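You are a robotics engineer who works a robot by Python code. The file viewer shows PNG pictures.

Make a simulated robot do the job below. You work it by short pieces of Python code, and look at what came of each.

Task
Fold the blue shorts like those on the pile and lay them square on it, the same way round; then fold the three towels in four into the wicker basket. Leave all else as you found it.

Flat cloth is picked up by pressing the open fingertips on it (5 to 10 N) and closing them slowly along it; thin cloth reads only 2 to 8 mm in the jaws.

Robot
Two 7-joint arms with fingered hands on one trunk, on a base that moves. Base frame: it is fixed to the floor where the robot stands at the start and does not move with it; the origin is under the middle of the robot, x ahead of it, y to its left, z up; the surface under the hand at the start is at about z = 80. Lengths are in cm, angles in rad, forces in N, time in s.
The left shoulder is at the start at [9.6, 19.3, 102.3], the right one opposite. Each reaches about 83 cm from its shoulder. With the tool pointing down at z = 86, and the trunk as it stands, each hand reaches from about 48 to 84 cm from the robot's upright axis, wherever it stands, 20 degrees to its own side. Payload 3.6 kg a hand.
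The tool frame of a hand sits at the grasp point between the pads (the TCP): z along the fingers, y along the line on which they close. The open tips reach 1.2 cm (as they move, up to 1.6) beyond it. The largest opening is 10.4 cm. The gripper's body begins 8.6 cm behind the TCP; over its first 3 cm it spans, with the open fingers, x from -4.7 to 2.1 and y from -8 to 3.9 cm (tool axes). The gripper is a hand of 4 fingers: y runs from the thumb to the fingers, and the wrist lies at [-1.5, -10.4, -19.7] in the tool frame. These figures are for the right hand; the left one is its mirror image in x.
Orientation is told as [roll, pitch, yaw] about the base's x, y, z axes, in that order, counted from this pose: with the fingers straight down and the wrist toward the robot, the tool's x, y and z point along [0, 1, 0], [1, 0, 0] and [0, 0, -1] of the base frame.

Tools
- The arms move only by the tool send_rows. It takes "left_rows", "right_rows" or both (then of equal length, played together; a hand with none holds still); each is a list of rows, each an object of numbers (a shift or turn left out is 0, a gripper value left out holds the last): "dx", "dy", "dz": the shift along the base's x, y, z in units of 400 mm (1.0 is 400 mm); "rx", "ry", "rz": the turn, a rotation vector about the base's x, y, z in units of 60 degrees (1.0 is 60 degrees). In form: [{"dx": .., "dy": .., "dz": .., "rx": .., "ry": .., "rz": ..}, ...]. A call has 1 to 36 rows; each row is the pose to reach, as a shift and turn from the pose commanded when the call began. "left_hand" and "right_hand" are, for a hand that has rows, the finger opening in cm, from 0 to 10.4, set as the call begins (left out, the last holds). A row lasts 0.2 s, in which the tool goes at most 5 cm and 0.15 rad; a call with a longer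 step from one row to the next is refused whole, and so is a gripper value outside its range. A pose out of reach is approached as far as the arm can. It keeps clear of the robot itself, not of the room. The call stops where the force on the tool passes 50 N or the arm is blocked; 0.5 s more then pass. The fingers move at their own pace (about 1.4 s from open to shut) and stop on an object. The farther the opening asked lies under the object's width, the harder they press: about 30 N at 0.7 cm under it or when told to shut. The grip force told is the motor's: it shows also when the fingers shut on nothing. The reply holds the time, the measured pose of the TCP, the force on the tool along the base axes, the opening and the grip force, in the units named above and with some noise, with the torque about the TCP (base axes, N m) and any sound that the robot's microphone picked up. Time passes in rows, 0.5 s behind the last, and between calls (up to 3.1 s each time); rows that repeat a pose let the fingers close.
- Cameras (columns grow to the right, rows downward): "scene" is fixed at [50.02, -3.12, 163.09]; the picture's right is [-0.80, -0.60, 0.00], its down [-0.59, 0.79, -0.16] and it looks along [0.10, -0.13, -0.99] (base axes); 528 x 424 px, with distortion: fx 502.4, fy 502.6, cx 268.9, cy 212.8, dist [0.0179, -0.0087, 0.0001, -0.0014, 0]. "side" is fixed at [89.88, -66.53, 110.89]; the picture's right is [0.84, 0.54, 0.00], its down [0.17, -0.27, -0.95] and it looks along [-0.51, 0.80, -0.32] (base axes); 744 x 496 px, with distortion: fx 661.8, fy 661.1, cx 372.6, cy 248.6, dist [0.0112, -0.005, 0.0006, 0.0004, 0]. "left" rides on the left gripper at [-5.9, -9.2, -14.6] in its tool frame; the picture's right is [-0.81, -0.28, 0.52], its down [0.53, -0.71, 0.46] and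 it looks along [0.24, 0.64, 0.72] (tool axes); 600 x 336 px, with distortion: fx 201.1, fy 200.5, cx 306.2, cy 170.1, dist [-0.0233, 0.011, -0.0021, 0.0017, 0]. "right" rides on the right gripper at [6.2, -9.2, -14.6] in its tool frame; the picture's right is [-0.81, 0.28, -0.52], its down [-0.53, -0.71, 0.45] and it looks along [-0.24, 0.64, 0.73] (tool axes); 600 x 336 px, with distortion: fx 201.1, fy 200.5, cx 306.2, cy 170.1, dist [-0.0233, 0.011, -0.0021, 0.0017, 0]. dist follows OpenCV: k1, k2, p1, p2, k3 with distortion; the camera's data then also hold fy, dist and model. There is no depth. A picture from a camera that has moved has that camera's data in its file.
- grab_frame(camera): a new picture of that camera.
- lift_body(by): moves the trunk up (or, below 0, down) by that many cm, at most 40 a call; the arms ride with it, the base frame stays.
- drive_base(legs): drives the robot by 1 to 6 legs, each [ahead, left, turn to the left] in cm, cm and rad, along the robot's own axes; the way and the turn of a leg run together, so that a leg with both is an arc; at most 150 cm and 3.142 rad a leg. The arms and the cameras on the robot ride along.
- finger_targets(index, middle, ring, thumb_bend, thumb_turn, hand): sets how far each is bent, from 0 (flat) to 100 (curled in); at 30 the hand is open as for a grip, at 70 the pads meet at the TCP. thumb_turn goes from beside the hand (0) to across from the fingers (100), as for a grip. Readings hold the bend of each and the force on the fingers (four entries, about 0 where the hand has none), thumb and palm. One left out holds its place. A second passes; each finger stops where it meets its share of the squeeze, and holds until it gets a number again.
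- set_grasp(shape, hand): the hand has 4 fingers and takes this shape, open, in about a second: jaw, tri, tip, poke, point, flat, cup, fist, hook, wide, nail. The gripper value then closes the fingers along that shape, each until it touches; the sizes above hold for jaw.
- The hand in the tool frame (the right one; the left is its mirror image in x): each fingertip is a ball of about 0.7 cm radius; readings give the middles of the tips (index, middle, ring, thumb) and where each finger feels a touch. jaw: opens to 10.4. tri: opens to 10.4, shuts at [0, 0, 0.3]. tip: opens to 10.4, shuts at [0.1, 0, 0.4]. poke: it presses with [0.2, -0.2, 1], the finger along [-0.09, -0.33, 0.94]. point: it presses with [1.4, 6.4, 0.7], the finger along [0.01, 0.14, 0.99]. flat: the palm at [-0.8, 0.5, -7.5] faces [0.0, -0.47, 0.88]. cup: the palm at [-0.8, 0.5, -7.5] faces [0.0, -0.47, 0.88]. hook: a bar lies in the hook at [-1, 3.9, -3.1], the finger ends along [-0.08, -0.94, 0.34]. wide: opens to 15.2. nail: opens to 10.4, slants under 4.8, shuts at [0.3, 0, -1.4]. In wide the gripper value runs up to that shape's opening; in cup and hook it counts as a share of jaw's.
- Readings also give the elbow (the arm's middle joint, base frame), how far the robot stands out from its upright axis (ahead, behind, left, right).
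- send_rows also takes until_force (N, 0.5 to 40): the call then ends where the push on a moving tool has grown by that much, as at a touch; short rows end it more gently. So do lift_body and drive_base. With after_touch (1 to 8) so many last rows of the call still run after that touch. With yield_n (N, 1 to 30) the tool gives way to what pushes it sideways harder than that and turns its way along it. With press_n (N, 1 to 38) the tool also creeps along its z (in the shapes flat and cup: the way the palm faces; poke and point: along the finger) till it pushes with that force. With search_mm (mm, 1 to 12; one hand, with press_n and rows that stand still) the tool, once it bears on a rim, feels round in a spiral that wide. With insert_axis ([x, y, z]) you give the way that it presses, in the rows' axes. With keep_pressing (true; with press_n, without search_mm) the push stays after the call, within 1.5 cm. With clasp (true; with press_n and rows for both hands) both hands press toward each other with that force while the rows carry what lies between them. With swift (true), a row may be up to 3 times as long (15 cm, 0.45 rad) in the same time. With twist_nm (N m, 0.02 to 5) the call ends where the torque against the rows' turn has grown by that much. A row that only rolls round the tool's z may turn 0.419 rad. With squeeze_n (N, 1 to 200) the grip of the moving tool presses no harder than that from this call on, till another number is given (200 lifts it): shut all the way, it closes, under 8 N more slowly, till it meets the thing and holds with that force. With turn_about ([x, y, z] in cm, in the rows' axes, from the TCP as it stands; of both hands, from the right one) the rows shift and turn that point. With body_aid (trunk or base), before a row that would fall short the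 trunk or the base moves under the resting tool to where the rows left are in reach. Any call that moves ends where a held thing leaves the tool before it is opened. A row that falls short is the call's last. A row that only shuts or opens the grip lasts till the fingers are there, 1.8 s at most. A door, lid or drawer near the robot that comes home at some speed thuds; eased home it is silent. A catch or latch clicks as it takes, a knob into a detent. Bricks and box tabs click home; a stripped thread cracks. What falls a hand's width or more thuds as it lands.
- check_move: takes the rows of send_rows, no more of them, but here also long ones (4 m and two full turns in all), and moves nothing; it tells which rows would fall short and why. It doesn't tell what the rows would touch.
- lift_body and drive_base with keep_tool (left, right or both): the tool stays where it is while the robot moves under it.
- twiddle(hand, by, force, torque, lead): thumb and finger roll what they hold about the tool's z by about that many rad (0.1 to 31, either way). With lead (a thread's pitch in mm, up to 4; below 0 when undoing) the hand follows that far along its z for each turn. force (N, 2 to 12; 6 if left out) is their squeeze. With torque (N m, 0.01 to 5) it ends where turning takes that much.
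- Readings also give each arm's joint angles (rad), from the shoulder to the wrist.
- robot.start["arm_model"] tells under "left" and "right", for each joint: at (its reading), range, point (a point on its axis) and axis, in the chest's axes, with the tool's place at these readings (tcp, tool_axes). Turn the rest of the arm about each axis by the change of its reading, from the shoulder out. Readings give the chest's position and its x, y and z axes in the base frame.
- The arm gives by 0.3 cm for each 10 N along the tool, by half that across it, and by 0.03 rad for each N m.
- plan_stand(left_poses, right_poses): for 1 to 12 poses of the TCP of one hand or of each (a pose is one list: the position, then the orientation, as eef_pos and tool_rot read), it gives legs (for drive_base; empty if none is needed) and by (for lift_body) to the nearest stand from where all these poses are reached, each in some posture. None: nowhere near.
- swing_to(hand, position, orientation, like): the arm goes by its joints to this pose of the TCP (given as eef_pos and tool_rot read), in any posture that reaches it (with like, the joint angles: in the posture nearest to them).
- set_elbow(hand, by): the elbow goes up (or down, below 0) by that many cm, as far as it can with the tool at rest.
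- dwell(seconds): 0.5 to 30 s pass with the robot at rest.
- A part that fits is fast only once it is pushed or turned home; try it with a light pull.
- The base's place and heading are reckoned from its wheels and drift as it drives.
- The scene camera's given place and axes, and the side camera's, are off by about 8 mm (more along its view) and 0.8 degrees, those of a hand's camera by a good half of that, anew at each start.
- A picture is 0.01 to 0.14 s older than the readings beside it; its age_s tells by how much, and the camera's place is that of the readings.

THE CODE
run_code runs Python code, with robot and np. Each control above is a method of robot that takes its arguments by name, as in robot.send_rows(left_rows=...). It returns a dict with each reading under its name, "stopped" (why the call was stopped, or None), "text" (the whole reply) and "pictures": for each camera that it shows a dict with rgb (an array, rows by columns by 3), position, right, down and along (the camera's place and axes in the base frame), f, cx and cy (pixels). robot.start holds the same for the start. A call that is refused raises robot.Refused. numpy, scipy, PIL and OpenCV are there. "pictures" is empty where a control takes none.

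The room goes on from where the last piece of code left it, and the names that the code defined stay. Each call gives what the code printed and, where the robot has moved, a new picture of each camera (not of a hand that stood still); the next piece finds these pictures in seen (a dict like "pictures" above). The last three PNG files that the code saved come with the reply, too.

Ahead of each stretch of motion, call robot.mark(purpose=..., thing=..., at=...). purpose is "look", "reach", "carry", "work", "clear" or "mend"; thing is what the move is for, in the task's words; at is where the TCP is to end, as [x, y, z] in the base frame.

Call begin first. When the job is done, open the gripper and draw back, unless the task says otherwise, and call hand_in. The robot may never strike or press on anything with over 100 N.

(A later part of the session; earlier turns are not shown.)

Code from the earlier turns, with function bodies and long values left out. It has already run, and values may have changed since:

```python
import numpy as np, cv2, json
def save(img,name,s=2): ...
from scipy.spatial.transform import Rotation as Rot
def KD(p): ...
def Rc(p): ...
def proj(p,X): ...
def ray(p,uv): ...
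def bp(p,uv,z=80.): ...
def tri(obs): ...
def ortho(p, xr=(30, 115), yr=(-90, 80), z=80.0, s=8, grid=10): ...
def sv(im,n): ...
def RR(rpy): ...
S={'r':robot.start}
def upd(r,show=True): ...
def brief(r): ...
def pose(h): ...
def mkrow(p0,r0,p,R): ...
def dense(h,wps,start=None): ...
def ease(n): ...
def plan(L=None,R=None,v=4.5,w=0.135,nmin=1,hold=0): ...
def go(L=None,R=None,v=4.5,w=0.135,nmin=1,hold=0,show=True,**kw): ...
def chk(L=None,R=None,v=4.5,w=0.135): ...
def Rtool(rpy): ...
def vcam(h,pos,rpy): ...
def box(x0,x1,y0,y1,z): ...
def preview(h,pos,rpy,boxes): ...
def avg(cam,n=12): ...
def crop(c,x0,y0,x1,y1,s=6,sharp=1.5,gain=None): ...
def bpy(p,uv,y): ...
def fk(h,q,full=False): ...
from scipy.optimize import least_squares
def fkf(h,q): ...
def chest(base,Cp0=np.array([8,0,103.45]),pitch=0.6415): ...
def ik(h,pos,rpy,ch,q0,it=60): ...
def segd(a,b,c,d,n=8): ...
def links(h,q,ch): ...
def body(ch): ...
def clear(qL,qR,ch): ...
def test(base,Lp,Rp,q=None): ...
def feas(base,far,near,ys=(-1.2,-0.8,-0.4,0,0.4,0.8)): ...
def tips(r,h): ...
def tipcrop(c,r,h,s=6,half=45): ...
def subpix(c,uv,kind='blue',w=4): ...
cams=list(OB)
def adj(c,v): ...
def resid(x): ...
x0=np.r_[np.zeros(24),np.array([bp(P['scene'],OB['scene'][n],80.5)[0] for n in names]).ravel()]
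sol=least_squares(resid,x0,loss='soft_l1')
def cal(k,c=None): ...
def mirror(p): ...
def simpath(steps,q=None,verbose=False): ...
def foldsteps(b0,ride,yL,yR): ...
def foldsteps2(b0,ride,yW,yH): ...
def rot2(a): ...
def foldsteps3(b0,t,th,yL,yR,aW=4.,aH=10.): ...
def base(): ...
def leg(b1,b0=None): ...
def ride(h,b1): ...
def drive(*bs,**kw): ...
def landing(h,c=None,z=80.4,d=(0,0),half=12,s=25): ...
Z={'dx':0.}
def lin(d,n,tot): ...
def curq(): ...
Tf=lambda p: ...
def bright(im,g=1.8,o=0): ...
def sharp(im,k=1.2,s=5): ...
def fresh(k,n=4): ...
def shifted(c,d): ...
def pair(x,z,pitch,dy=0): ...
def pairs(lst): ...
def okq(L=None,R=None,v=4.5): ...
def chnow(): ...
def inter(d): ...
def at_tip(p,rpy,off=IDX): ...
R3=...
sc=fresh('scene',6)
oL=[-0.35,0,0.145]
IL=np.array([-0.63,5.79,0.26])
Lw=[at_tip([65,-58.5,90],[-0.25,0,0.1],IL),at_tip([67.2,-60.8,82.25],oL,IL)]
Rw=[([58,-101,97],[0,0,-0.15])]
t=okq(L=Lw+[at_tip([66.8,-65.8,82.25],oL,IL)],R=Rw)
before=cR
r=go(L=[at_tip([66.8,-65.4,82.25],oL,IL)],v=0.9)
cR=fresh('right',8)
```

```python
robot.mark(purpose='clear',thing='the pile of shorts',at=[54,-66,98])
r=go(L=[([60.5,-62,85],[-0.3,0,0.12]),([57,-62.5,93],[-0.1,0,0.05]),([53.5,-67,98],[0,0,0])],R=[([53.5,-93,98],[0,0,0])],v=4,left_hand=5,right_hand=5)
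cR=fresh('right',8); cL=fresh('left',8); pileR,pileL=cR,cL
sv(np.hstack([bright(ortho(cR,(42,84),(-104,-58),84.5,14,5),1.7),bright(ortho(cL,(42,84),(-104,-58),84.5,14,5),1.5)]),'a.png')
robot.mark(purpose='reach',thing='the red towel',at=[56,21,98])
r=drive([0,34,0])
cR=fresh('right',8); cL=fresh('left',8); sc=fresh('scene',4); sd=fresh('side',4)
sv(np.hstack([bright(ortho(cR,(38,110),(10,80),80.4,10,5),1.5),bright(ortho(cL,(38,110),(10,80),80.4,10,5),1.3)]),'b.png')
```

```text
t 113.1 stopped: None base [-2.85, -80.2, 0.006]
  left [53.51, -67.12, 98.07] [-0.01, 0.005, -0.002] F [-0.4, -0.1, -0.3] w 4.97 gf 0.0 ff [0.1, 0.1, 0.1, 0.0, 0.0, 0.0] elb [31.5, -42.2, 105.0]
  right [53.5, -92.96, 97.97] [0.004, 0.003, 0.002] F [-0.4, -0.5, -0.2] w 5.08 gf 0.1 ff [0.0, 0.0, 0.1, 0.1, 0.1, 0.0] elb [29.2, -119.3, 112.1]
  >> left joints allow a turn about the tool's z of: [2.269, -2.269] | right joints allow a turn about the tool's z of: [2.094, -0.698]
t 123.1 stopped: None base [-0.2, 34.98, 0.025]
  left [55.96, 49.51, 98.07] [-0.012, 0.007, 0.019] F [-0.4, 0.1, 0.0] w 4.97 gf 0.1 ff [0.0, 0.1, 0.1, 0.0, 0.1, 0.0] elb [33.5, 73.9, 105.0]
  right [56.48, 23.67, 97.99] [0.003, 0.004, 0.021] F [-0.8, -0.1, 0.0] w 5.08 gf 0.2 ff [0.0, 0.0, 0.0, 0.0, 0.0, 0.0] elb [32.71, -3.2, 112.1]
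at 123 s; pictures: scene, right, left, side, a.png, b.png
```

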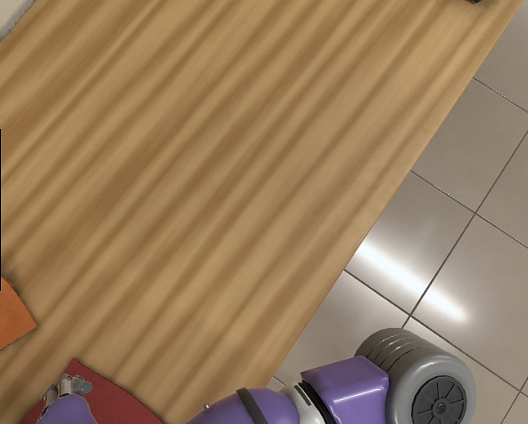

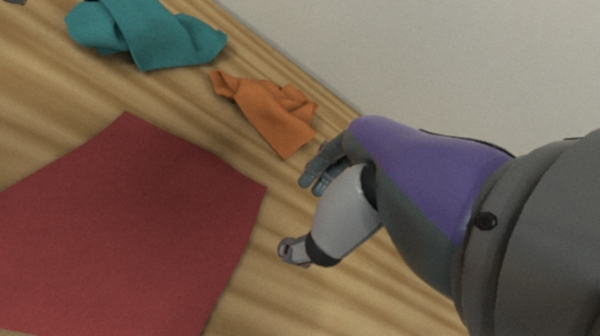

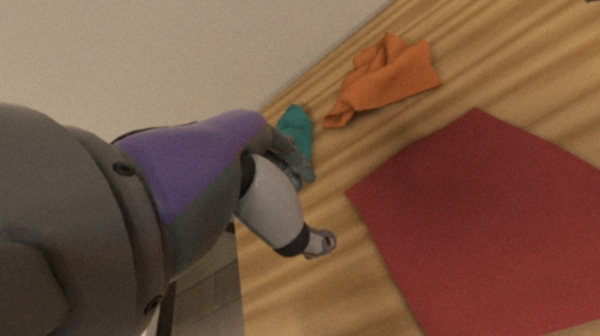

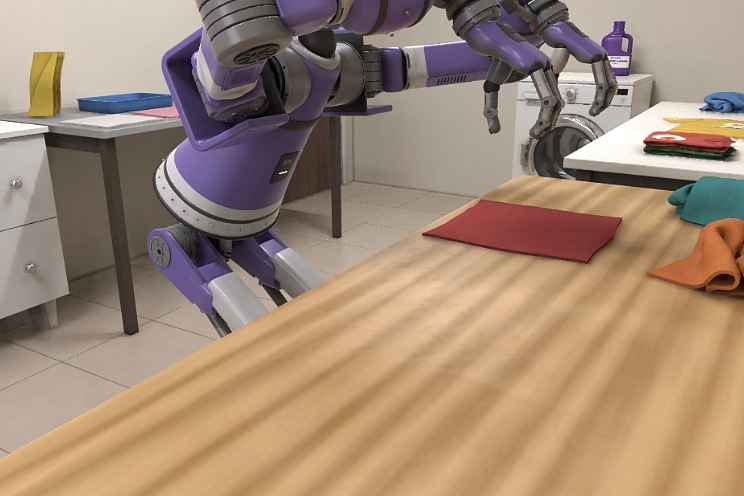

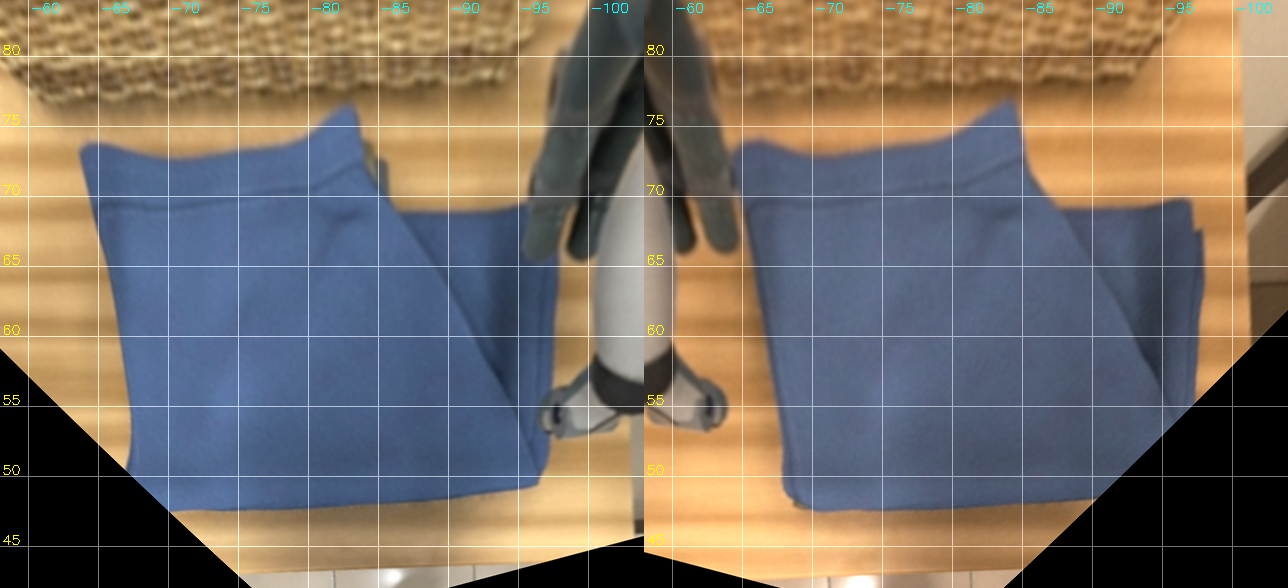

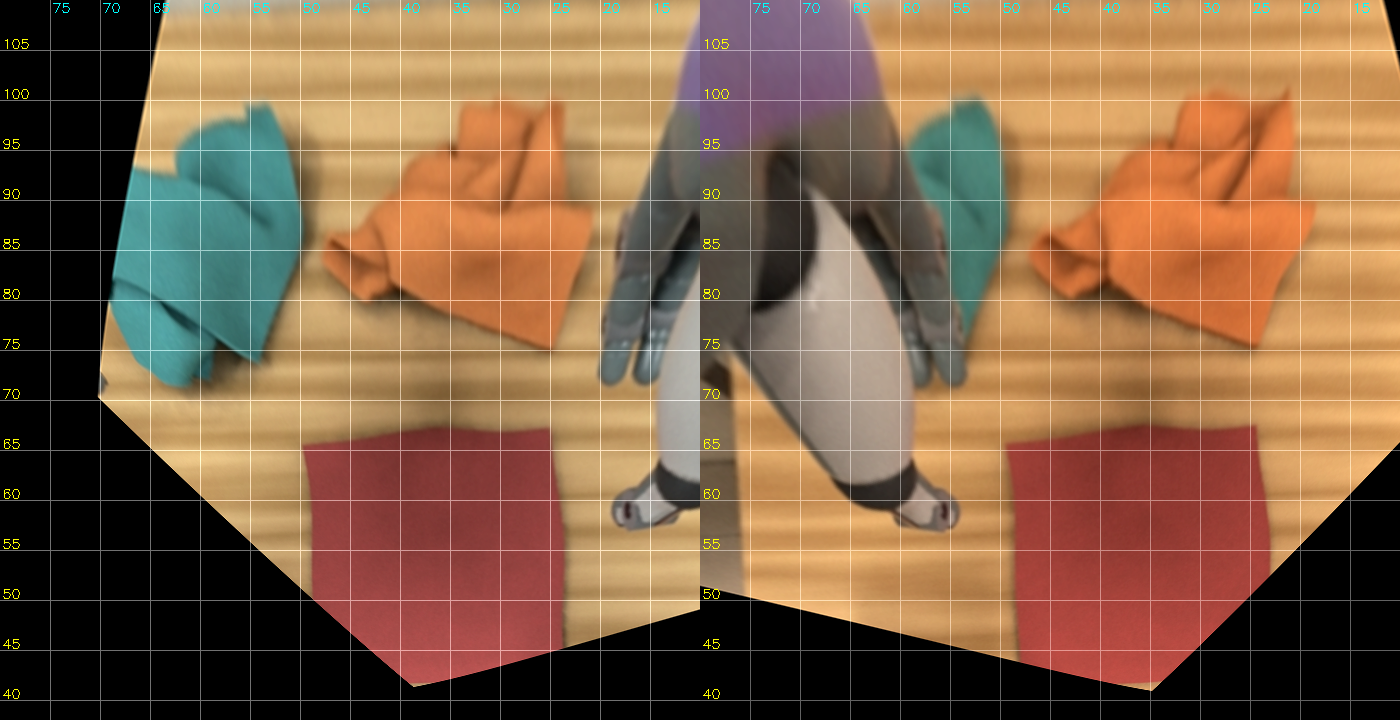

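```python
def redpix(c,u): return subpix(c,u,'red',4)
FR=tri([(cR,redpix(cR,(266.5,188))),(cL,redpix(cL,(474.5,107)))]); FL=tri([(cR,redpix(cR,(125.5,112))),(cL,redpix(cL,(344.5,192)))])
OC=tri([(cR,[283,159.5]),(cL,[441,83.5])]); print(FR,FL,OC)
print('side',bp(sd,[[588.5,261],[622,218],[423,234],[480,199.5],[647,272.5]],80.4).round(1))
print('scene',bp(sc,[[75,358.5],[36.5,326.5]],80.4).round(1))
print('table edge odom',bp(cL,[[560,336]],80).round(1), 'near edge',bp(cL,[[540,331],[597,317]],80.4).round(1),bp(cR,[[3,329],[25,334]],80.4).round(1))
sv(np.hstack([tipcrop(sd,S['r'],'left',6,45),tipcrop(sc,S['r'],'right',6,45)]),'a.png')
sv(np.hstack([crop(fresh('right',16),50,0,330,170,4,1.2,(5,1.7))]),'b.png')
sv(np.hstack([crop(fresh('left',16),260,20,460,140,5,1.2,(5,1.5))]),'c.png')
```

```text
(array([66.36971421, 25.3744741 , 81.84383945]), [array([ 0.2, -0.4]), array([0.4, 0.4])]) (array([65.01362296, 49.24579141, 81.206789  ]), [array([ 0.2, -0.3]), array([0.2, 0.3])]) (array([74.22683541, 25.07475069, 81.53794334]), [array([ 0.4, -0.7]), array([0.5, 0.7])])
side [[68.7 22.2 80.4]
 [67.7 46.8 80.4]
 [43.7 21.2 80.4]
 [42.5 45.8 80.4]
 [76.4 21.7 80.4]]
scene [[68.  21.8 80.4]
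 [76.1 21.6 80.4]]
table edge odom [[41.3 37.1 80. ]] near edge [[41.9 38.2 80.4]
 [42.  33.9 80.4]] [[41.7 38.9 80.4]
 [41.7 37.4 80.4]]
at 123 s; pictures: a.png, b.png, c.png
```

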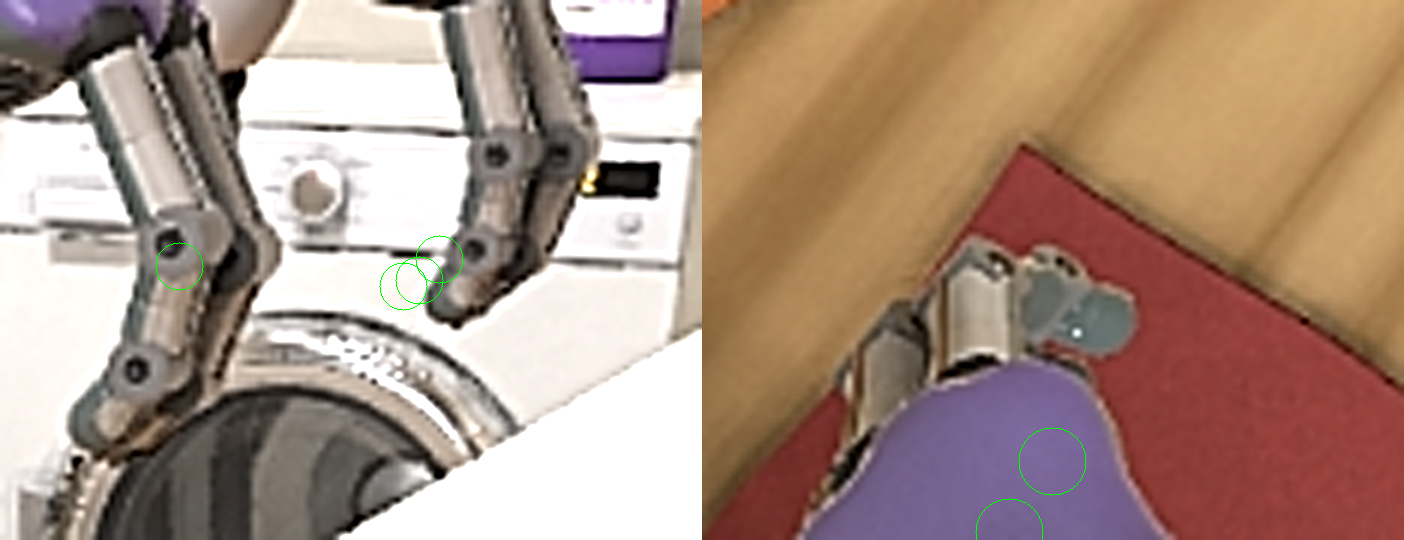

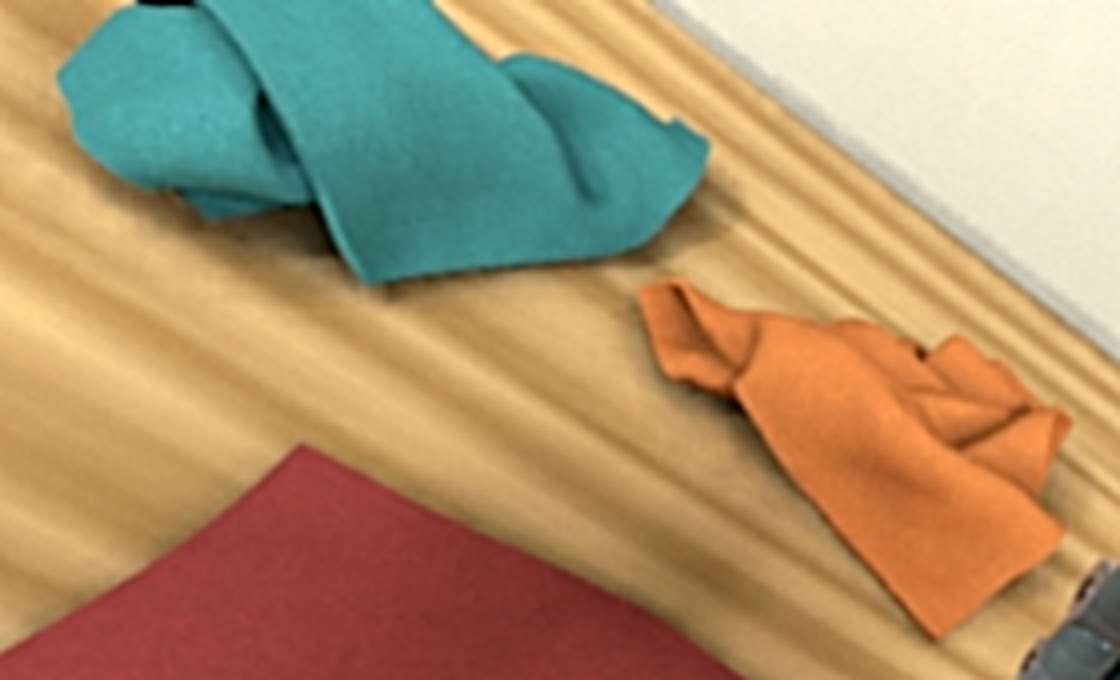

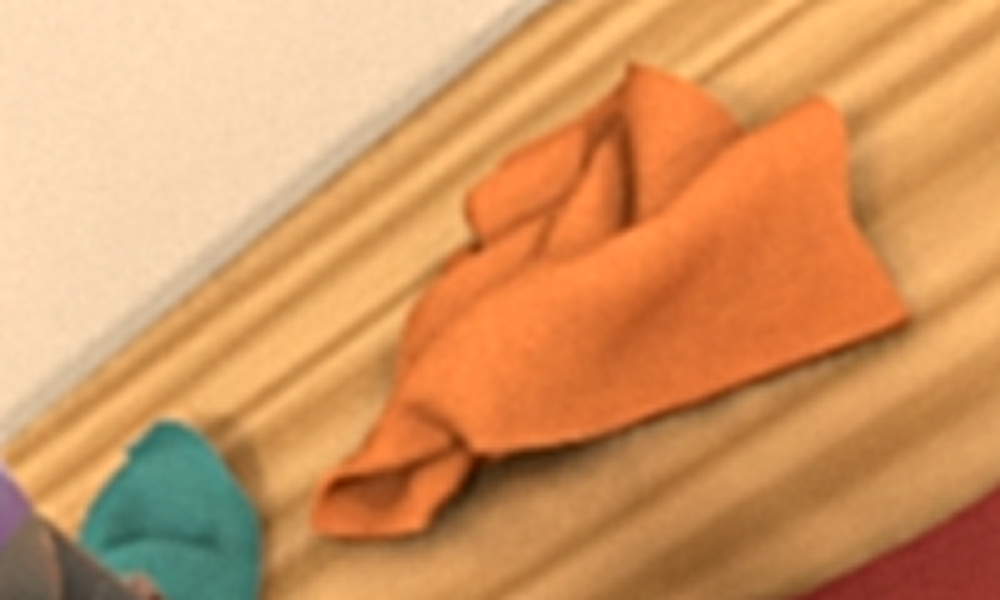

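```python
rawR=robot.grab_frame(camera='right')['pictures']['right']; rawL=robot.grab_frame(camera='left')['pictures']['left']
EX=[(redpix(cR,(266.5,188)),redpix(cL,(474.5,107))),(redpix(cR,(125.5,112)),redpix(cL,(344.5,192))),([283,159.5],[441,83.5])]
def resid2(x):
    out=list(resid(x[:len(x0)])); a=adj(rawR,x[12:18]); b=adj(rawL,x[18:24]); X=x[len(x0):].reshape(-1,3)
    for (u,v),Xi in zip(EX,X): out+=list((proj(a,Xi)[0]-u)/0.6)+list((proj(b,Xi)[0]-v)/0.6)+[(Xi[2]-80.4)/0.2]
    return np.array(out)
print(cams)
s2=least_squares(resid2,np.r_[sol.x,67.3,24.7,80.4,65.7,49.6,80.4,75.2,24.6,80.4],loss='soft_l1')
CAL={k:s2.x[6*i:6*i+6] for i,k in enumerate(cams)}
for k in cams: print(k,CAL[k].round(3))
XO=s2.x[len(x0):].reshape(-1,3); print(XO.round(2),s2.cost)
OD=np.zeros(3)
def cal(k,c=None):
    d=adj(seen[k] if c is None else c,CAL[k])
    if k in('scene','side'):
        Rz=Rot.from_euler('z',OD[2]).as_matrix(); d['position']=Rz@d['position']+[OD[0],OD[1],0]
        for a in('right','down','along'): d[a]=Rz@d[a]
    return d
def reg(W,O,th=None):
    W=np.array(W)[:,:2];O=np.array(O)[:,:2]; a=W-W.mean(0); b=O-O.mean(0)
    if th is None: th=np.arctan2((a[:,0]*b[:,1]-a[:,1]*b[:,0]).sum(),(a*b).sum())
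    t=O.mean(0)-rot2(th)@W.mean(0); return np.array([t[0],t[1],th])
sd=fresh('side',1); sc=fresh('scene',1)
Wp=[bp(sc,[75,358.5],80.4)[0],bp(sd,[622,218],80.4)[0],bp(sc,[36.5,326.5],80.4)[0]]
OD=reg(Wp,XO); print(OD,np.round(Wp,1))
sd=fresh('side',1); print(bp(sd,[[588.5,261],[622,218],[423,234],[480,199.5]],80.4).round(1))
gL=np.array([53.5,45.9]); gR=np.array([54.9,26.0])
Lw=[([*(gL+[0.5,0.5]),87],[0,0,0.07]),([*gL,82.2],[0,0,0.07])]; Rw=[([*(gR+[0.3,-0.3]),87],[0,0,0.07]),([*gR,82.2],[0,0,0.07])]
print(okq(Lw,Rw)); print(simpath([(base(),Lw[1][0]+Lw[1][1],Rw[1][0]+Rw[1][1])],curq(),True))
```

```text
['scene', 'side', 'right', 'left']
scene [ 0.698  0.106 -0.142 -0.004 -0.008 -0.003]
side [-0.139 -0.351  0.606  0.    -0.003 -0.002]
right [ 0.113 -0.074  0.442  0.002 -0.003  0.001]
left [-0.146  0.065  0.07   0.012  0.004 -0.004]
[[67.08 25.05 80.55]
 [65.37 49.58 80.44]
 [75.05 24.85 80.42]] 16.22978400469476
[ 0.11896639 -0.43524989  0.0508525 ] [[68.  21.9 80.4]
 [67.8 46.6 80.4]
 [76.2 21.7 80.4]]
[[67.8 25.1 80.4]
 [65.5 49.5 80.4]
 [42.8 22.7 80.4]
 [40.4 47.2 80.4]]
every row is in reach
[-0.2 35.   0. ] [ 2.   0.7 -1.3  2.1  0.8 -1.6  1.3] [ 2.4  0.8 -1.8  2.1 -2.2  1.3 -1.8] [ 2.7 15.2]
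(np.float64(0.0), np.float64(2.7), np.float64(97.6))
at 123 s; pictures: scene, side
```

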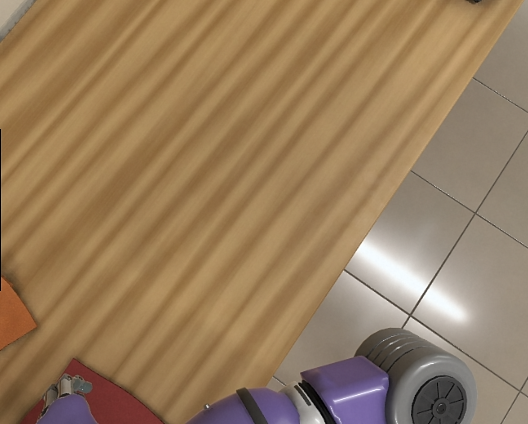

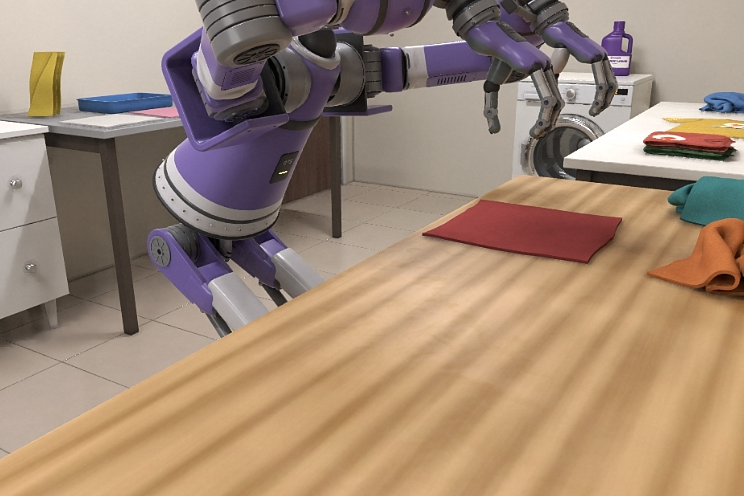

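```python
gL=np.array([53.25,45.9]); gR=np.array([54.65,26.0])
Lw=[([*(gL+[0.5,0.5]),87],[0,0,0.07]),([*gL,82.4],[0,0,0.07])]; Rw=[([*(gR+[0.3,-0.3]),87],[0,0,0.07]),([*gR,82.4],[0,0,0.07])]
robot.mark(purpose='reach',thing='the red towel, midline',at=[*gR,81.6])
r=go(L=Lw,R=Rw,v=4)
cR=fresh('right',4); cL=fresh('left',4)
def mark_tips(im,xr,yr,s,hands=('left','right')):
    im=im.copy()
    for h in hands:
        for X in tips(S['r'],h): cv2.circle(im,(int((yr[1]-X[1])*s),int((xr[1]-X[0])*s)),int(.7*s),(0,255,0),1)
    return im
def views(cs,xr,yr,z,s,g=1.5,grid=5): return np.hstack([mark_tips(bright(ortho(c,xr,yr,z,s,grid),g),xr,yr,s) for c in cs])
sv(views([cR,cL],(37,72),(18,53),80.4,20),'a.png')
```

```text
t 124.8 stopped: None base [-0.2, 34.95, 0.025]
  left [53.29, 45.81, 82.44] [-0.004, -0.003, 0.066] F [-0.1, -0.1, 0.1] w 4.97 gf 0.0 ff [0.0, 0.0, 0.0, 0.0, 0.0, 0.1] elb [33.4, 73.7, 97.5]
  right [54.66, 25.94, 82.4] [0.004, 0.002, 0.068] F [-0.7, -0.3, 0.4] w 5.08 gf 0.1 ff [0.0, 0.0, 0.0, 0.0, 0.0, 0.1] elb [34.5, -3.3, 105.4]
  >> left joints allow a turn about the tool's z of: [3.84, -2.269] | right joints allow a turn about the tool's z of: [5.411, -0.698]
at 125 s; pictures: scene, right, left, side, a.png
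```

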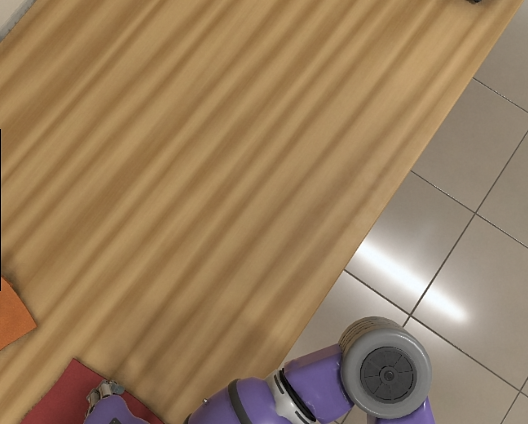

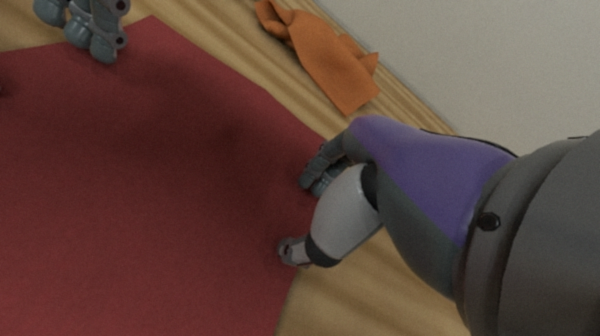

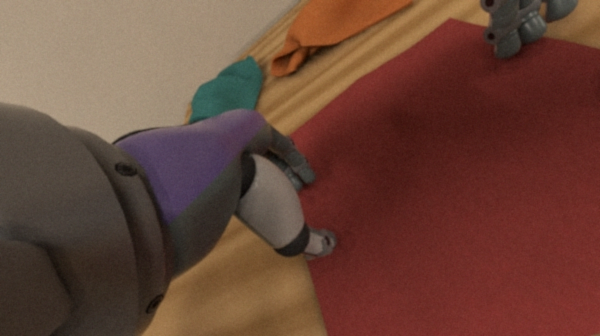

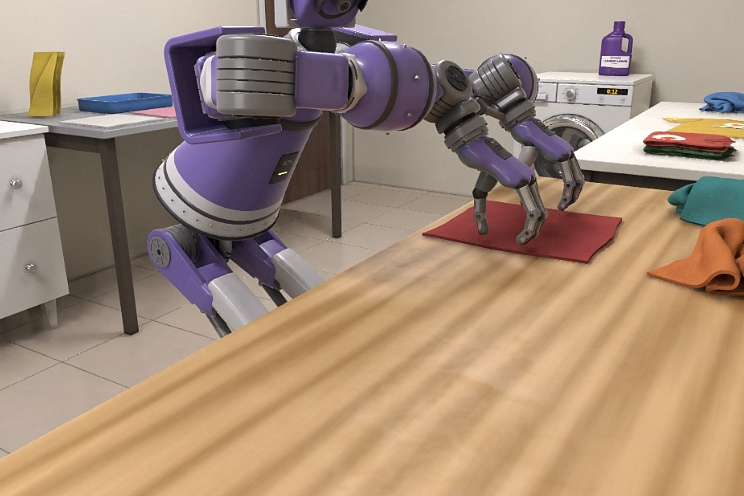

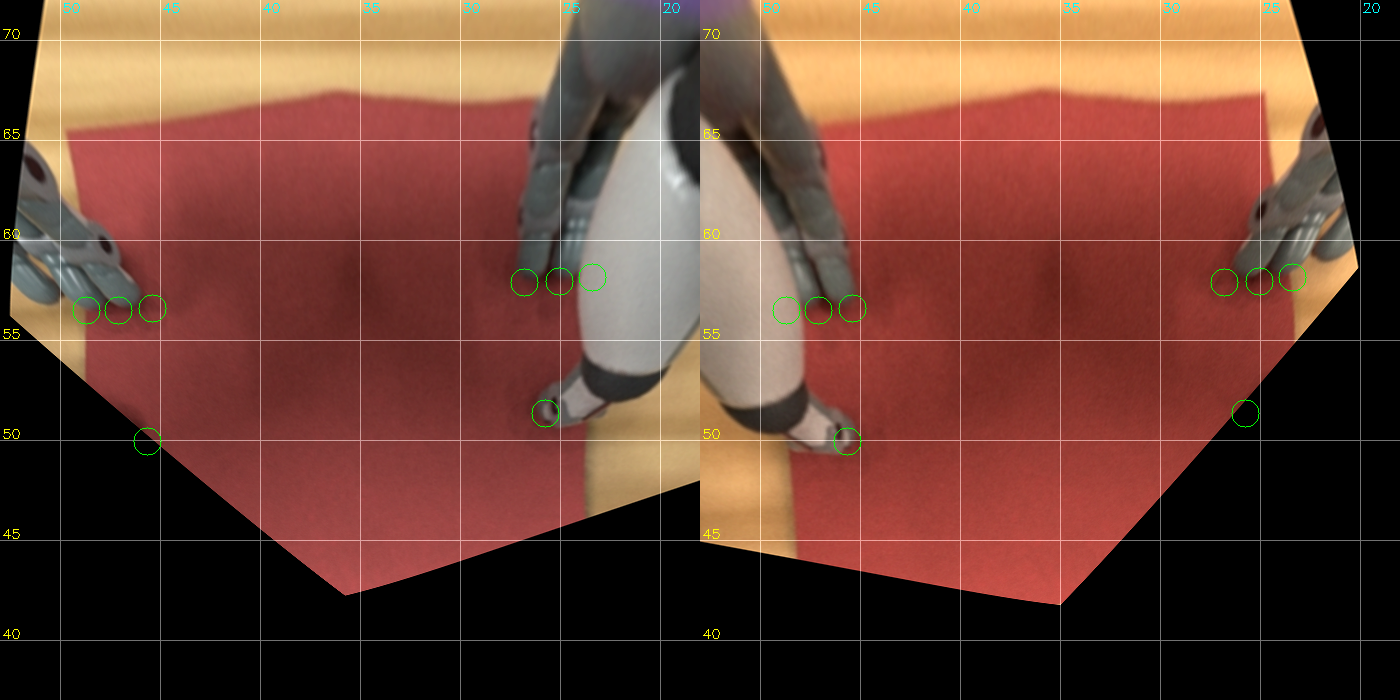

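```python
def pinch(hands,press=7,n=10,sq=7.5,pre=5):
    upd(robot.send_rows(**{h+'_rows':[Z]*pre for h in hands},press_n=press),False)
    print('pressed',[(h,S['r'][h+'_eef_pos'],S['r'][h+'_contact_force']) for h in hands])
    r=upd(robot.send_rows(**{h+'_rows':[Z]*n for h in hands},**{h+'_hand':0 for h in hands},press_n=press,squeeze_n=sq),False)
    if max(r[h+'_gripper_width'] for h in hands)>0.9:
        print('widths',[r[h+'_gripper_width'] for h in hands])
        r=upd(robot.send_rows(**{h+'_rows':[Z]*3 for h in hands},**{h+'_hand':0 for h in hands},press_n=press,squeeze_n=20),False)
    brief(r); return r
robot.mark(purpose='work',thing='fold the red towel in half',at=[*gR,96])
r=pinch(['left','right'])
pL,_=pose('left'); pR,_=pose('right')
r=go(L=[([pL[0],pL[1],96],[0,0,0.07])],R=[([pR[0],pR[1],96],[0,0,0.07])],v=2.5,squeeze_n=20,left_hand=0,right_hand=0)
sd=fresh('side',3); sv(crop(sd,420,60,640,280,4,1.0,(0,1.4)),'a.png')
```

```text
pressed [('left', [53.26, 45.8, 81.42], [0.3, -0.8, 6.6]), ('right', [54.67, 25.98, 81.45], [-1.4, 0.2, 7.3])]
t 128.8 stopped: None base [-0.2, 34.95, 0.025]
  left [53.28, 45.82, 81.51] [-0.002, -0.009, 0.068] F [-0.3, -1.0, 6.6] w 0.18 gf 7.5 ff [0.0, 0.0, 0.0, 0.0, 0.1, 0.0] elb [33.3, 73.7, 96.9]
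  right [54.64, 26.01, 81.68] [0.003, -0.003, 0.068] F [-1.0, 1.1, 7.6] w 0.04 gf 7.2 ff [0.0, 0.0, 0.0, 0.1, 0.0, 0.0] elb [34.6, -3.3, 104.9]
  >> left joints allow a turn about the tool's z of: [4.014, -2.269] | right joints allow a turn about the tool's z of: [5.411, -0.698]
t 130.9 stopped: None base [-0.2, 34.95, 0.025]
  left [53.23, 45.85, 95.65] [0.0, 0.005, 0.07] F [-0.1, -1.6, -0.4] w 0.0 gf 20.4 ff [0.1, 0.0, 0.0, 0.0, 0.0, 0.0] elb [35.0, 72.0, 103.9]
  right [54.69, 25.95, 95.6] [0.003, 0.002, 0.066] F [-1.1, 1.7, -0.2] w 0.0 gf 19.9 ff [0.0, 0.0, 0.1, 0.1, 0.0, 0.1] elb [33.4, -2.8, 111.3]
  >> left joints allow a turn about the tool's z of: [3.142, -2.443] | right joints allow a turn about the tool's z of: [2.443, -0.698]
at 131 s; pictures: scene, right, left, side, a.png
```

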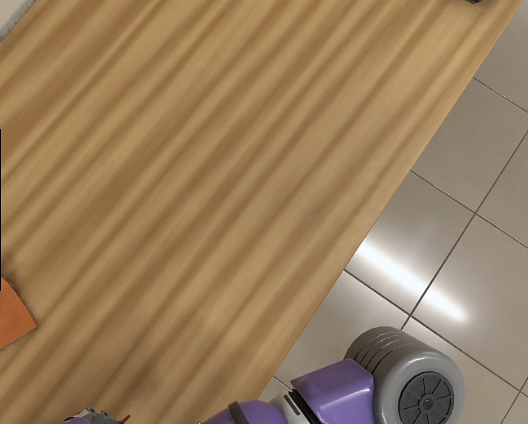

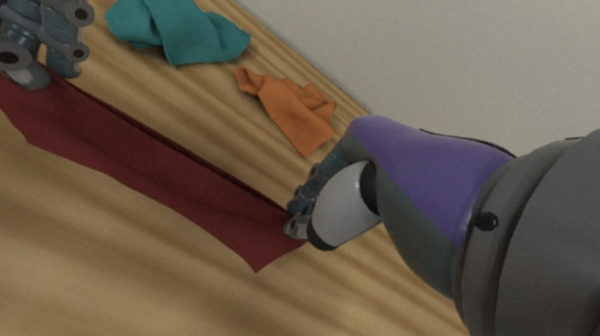

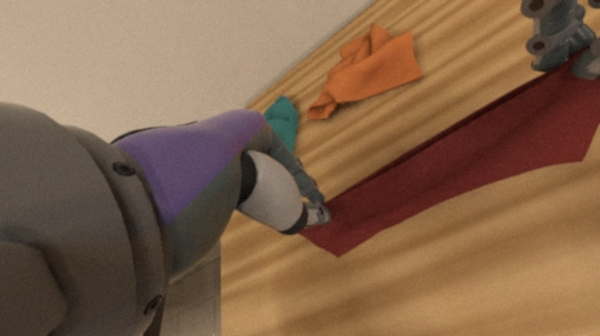

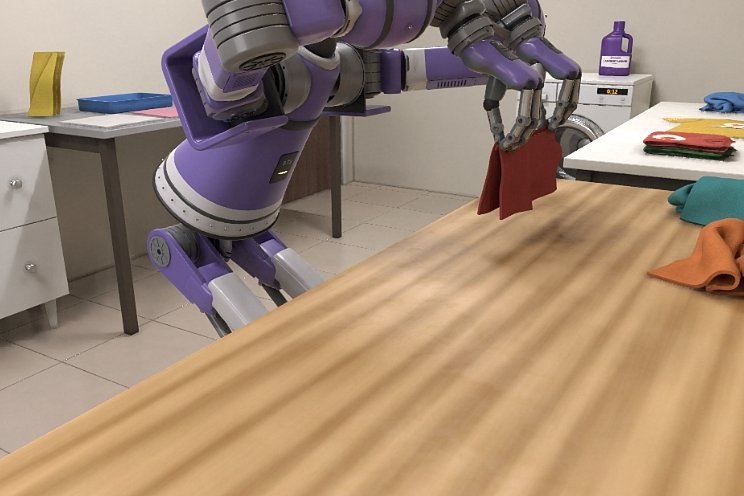

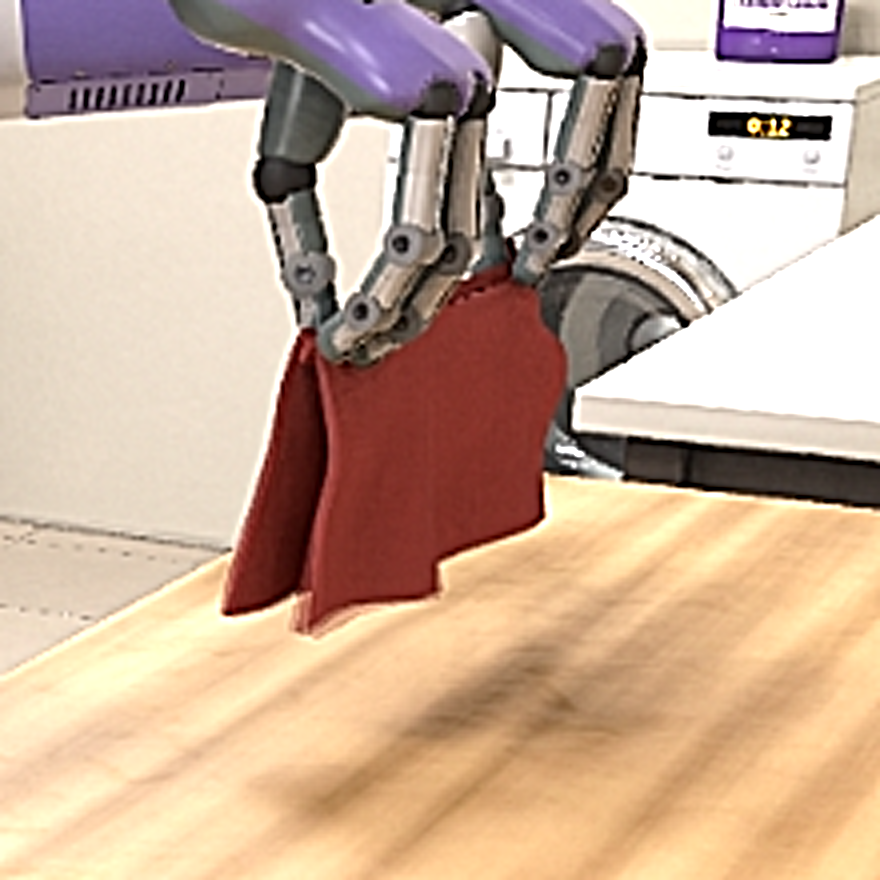

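```python
def pair2(c,sep,yaw,x,z,pitch):
    u=np.array([np.cos(yaw),np.sin(yaw)]); n=np.array([-u[1],u[0]]); m=np.array(c)+u*x
    return ([*(m+n*sep/2),z],[0,pitch,yaw]),([*(m-n*sep/2),z],[0,pitch,yaw])
def pairs2(c,sep,yaw,lst):
    a=[pair2(c,sep,yaw,*x) for x in lst]; return [p[0] for p in a],[p[1] for p in a]
pL,_=pose('left'); pR,_=pose('right'); sep=np.linalg.norm((pL-pR)[:2])
LAY=[(18,94.5,-0.3),(17,91.7,-0.33),(10.5,90.7,-0.38),(5.5,87.8,-0.42),(2,84.5,-0.45),(0,82.9,-0.45)]
Lw,Rw=pairs2([54,35.8],sep,0.07,[(10,95.5,-0.2)]+LAY)
t=okq(Lw,Rw,2.6); print(t)
if t.startswith('every'):
    robot.mark(purpose='work',thing='lay the halved red towel down',at=Rw[-1][0])
    r=go(L=Lw,R=Rw,v=2.6)
    sd=fresh('side',3); sv(crop(sd,440,130,660,280,4,1.0,(0,1.4)),'a.png')
```

```text
every row is in reach
t 138.3 stopped: None base [-0.2, 34.95, 0.025]
  left [53.35, 45.69, 82.85] [-0.002, -0.449, 0.073] F [-0.3, -1.7, 0.4] w 0.0 gf 19.6 ff [0.0, 0.1, 0.0, 0.0, 0.0, 0.1] elb [31.8, 74.6, 94.5]
  right [54.65, 25.83, 82.91] [-0.007, -0.445, 0.073] F [-0.7, 3.0, 0.0] w 0.0 gf 20.6 ff [0.0, 0.0, 0.0, 0.1, 0.0, 0.0] elb [33.2, -5.1, 101.5]
  >> left joints allow a turn about the tool's z of: [4.712, -0.349] | right joints allow a turn about the tool's z of: [5.236, -1.222]
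at 138 s; pictures: scene, right, left, side, a.png
```

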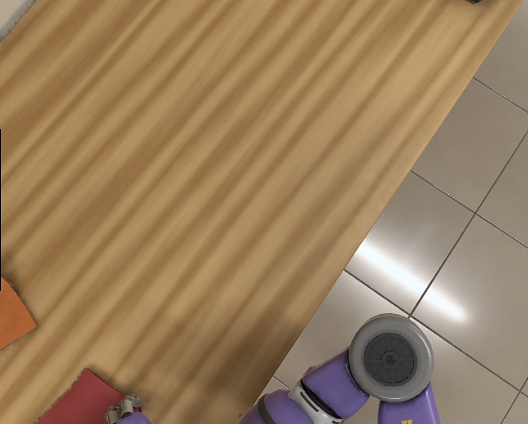

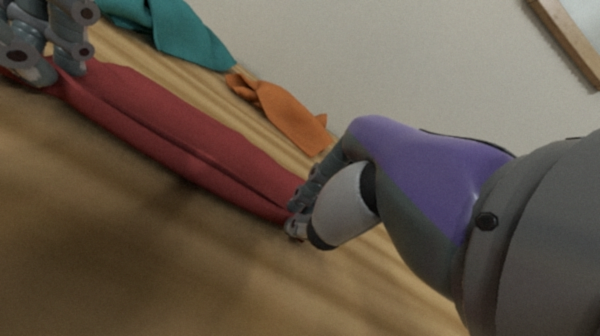

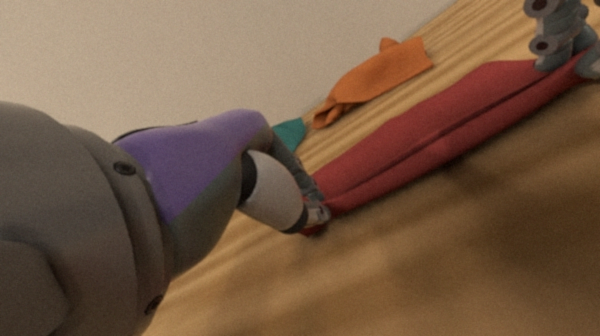

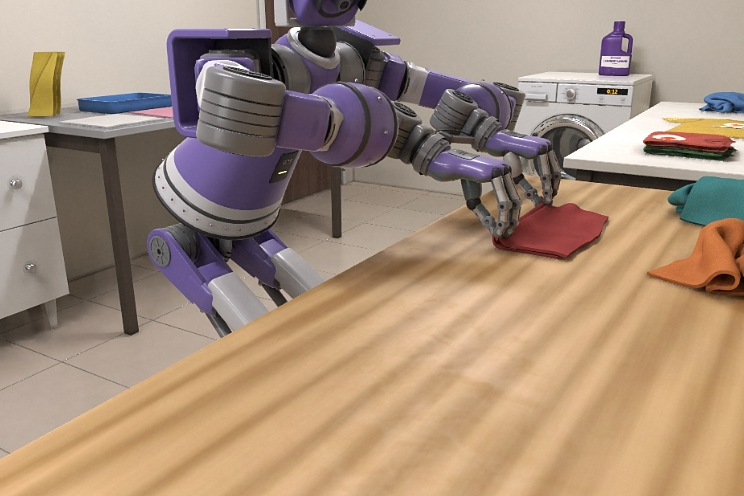

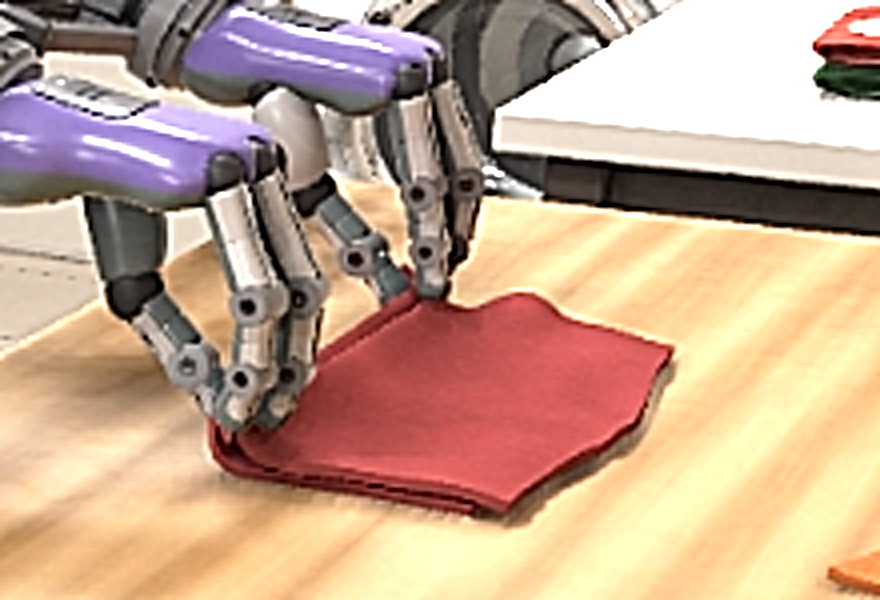

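```python
robot.mark(purpose='clear',thing='the red towel',at=[58,33,92])
upd(robot.send_rows(left_rows=[Z],right_rows=[Z],left_hand=2.5,right_hand=2.5),False)
La,Ra=pairs2([54,35.8],sep,0.07,[(-3.2,82.9,-0.3),(-4,87,-0.15)])
Lw=La+[([53,58,95],[0,0,0.1]),([54,62,97],[0,0,0.1])]; Rw=Ra+[([55,30,92],[0,0,-0.7]),([59,35,88],[0,0,-1.5])]
t=okq(Lw,Rw,3.5); print(t)
if t.startswith('every'):
    r=go(L=Lw,R=Rw,v=3.5)
    cR=fresh('right',4); cL=fresh('left',4); sd=fresh('side',3)
    sv(views([cR,cL],(44,74),(18,53),80.9,20),'a.png'); sv(crop(sd,440,130,660,280,4,1.0,(0,1.4)),'b.png')
```

```text
every row is in reach
t 143.4 stopped: None base [-0.2, 34.96, 0.025]
  left [53.9, 62.03, 97.03] [0.0, -0.002, 0.094] F [0.1, -0.3, -0.2] w 2.56 gf 0.0 ff [0.0, 0.0, 0.0, 0.0, 0.2, 0.0] elb [25.8, 80.9, 102.9]
  right [58.95, 34.97, 88.05] [0.002, -0.007, -1.499] F [0.2, -0.1, -2.1] w 2.77 gf 0.2 ff [0.1, 0.1, 0.1, 0.1, 0.0, 0.0] elb [39.8, 22.0, 109.7]
  >> left joints allow a turn about the tool's z of: [2.269, -2.443] | right joints allow a turn about the tool's z of: [0.349, -2.443]
at 143 s; pictures: scene, right, left, side, a.png, b.png
```

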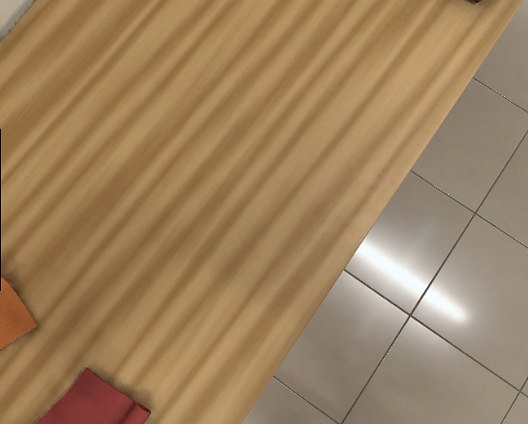

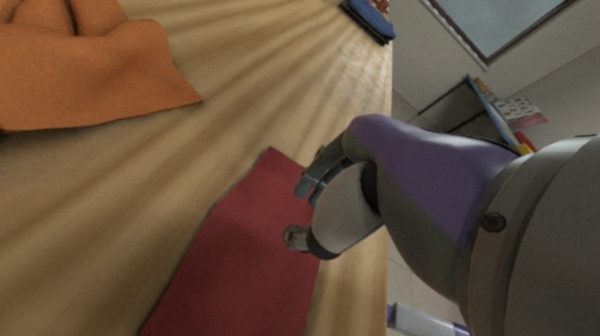

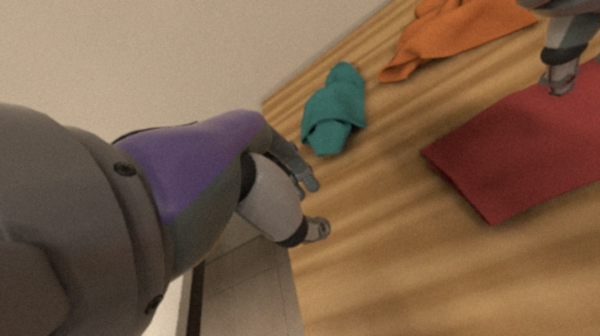

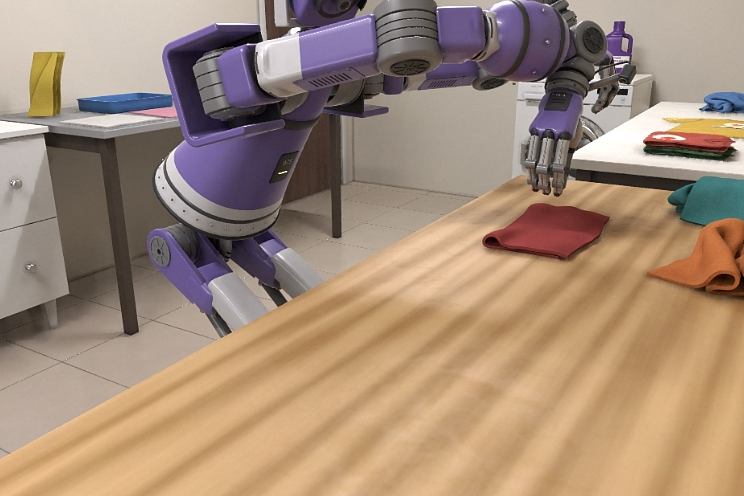

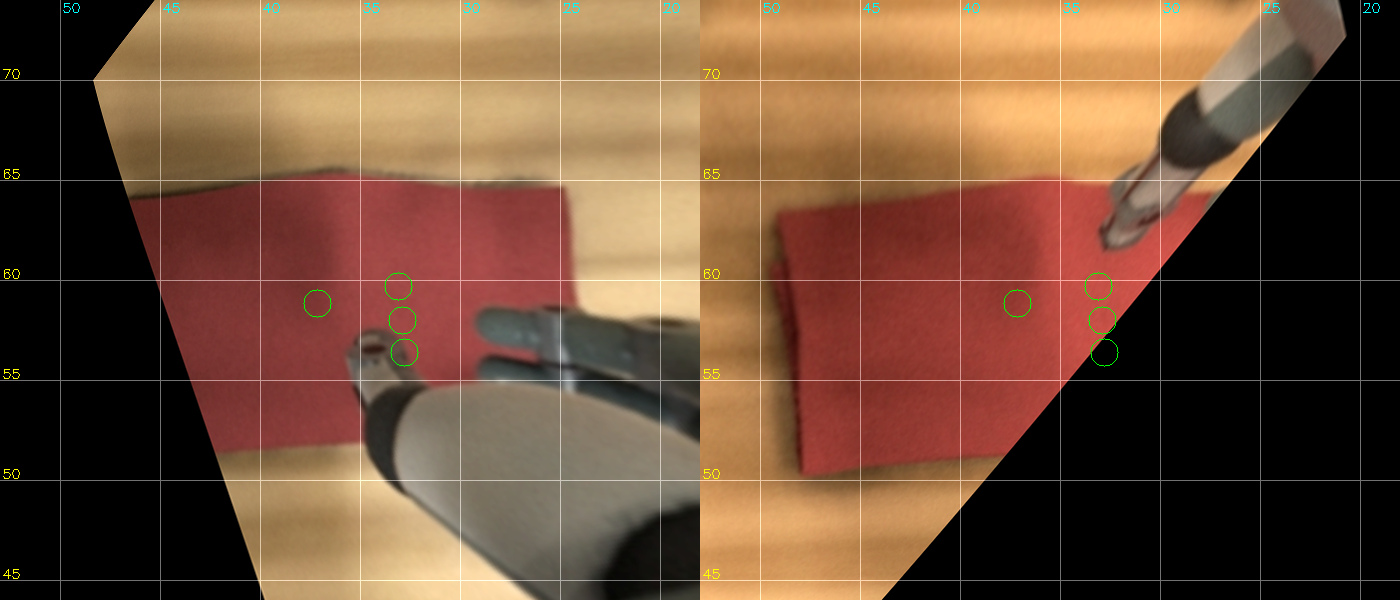

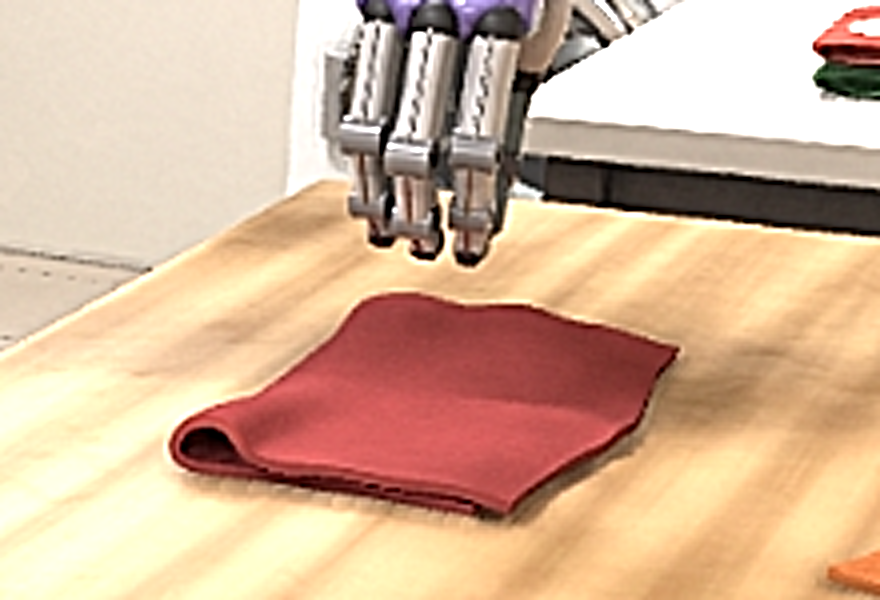

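```python
cL=fresh('left',16); sd=fresh('side',8); sc=fresh('scene',8)
sv(crop(cL,400,90,560,240,7,1.2,(5,2.2)),'a.png')
sv(crop(sd,470,190,620,270,9,1.0,(0,1.5)),'b.png')
sv(crop(sc,20,350,170,424,7,1.0,(0,1.7)),'c.png')
```

```text
at 143 s; pictures: a.png, b.png, c.png
```

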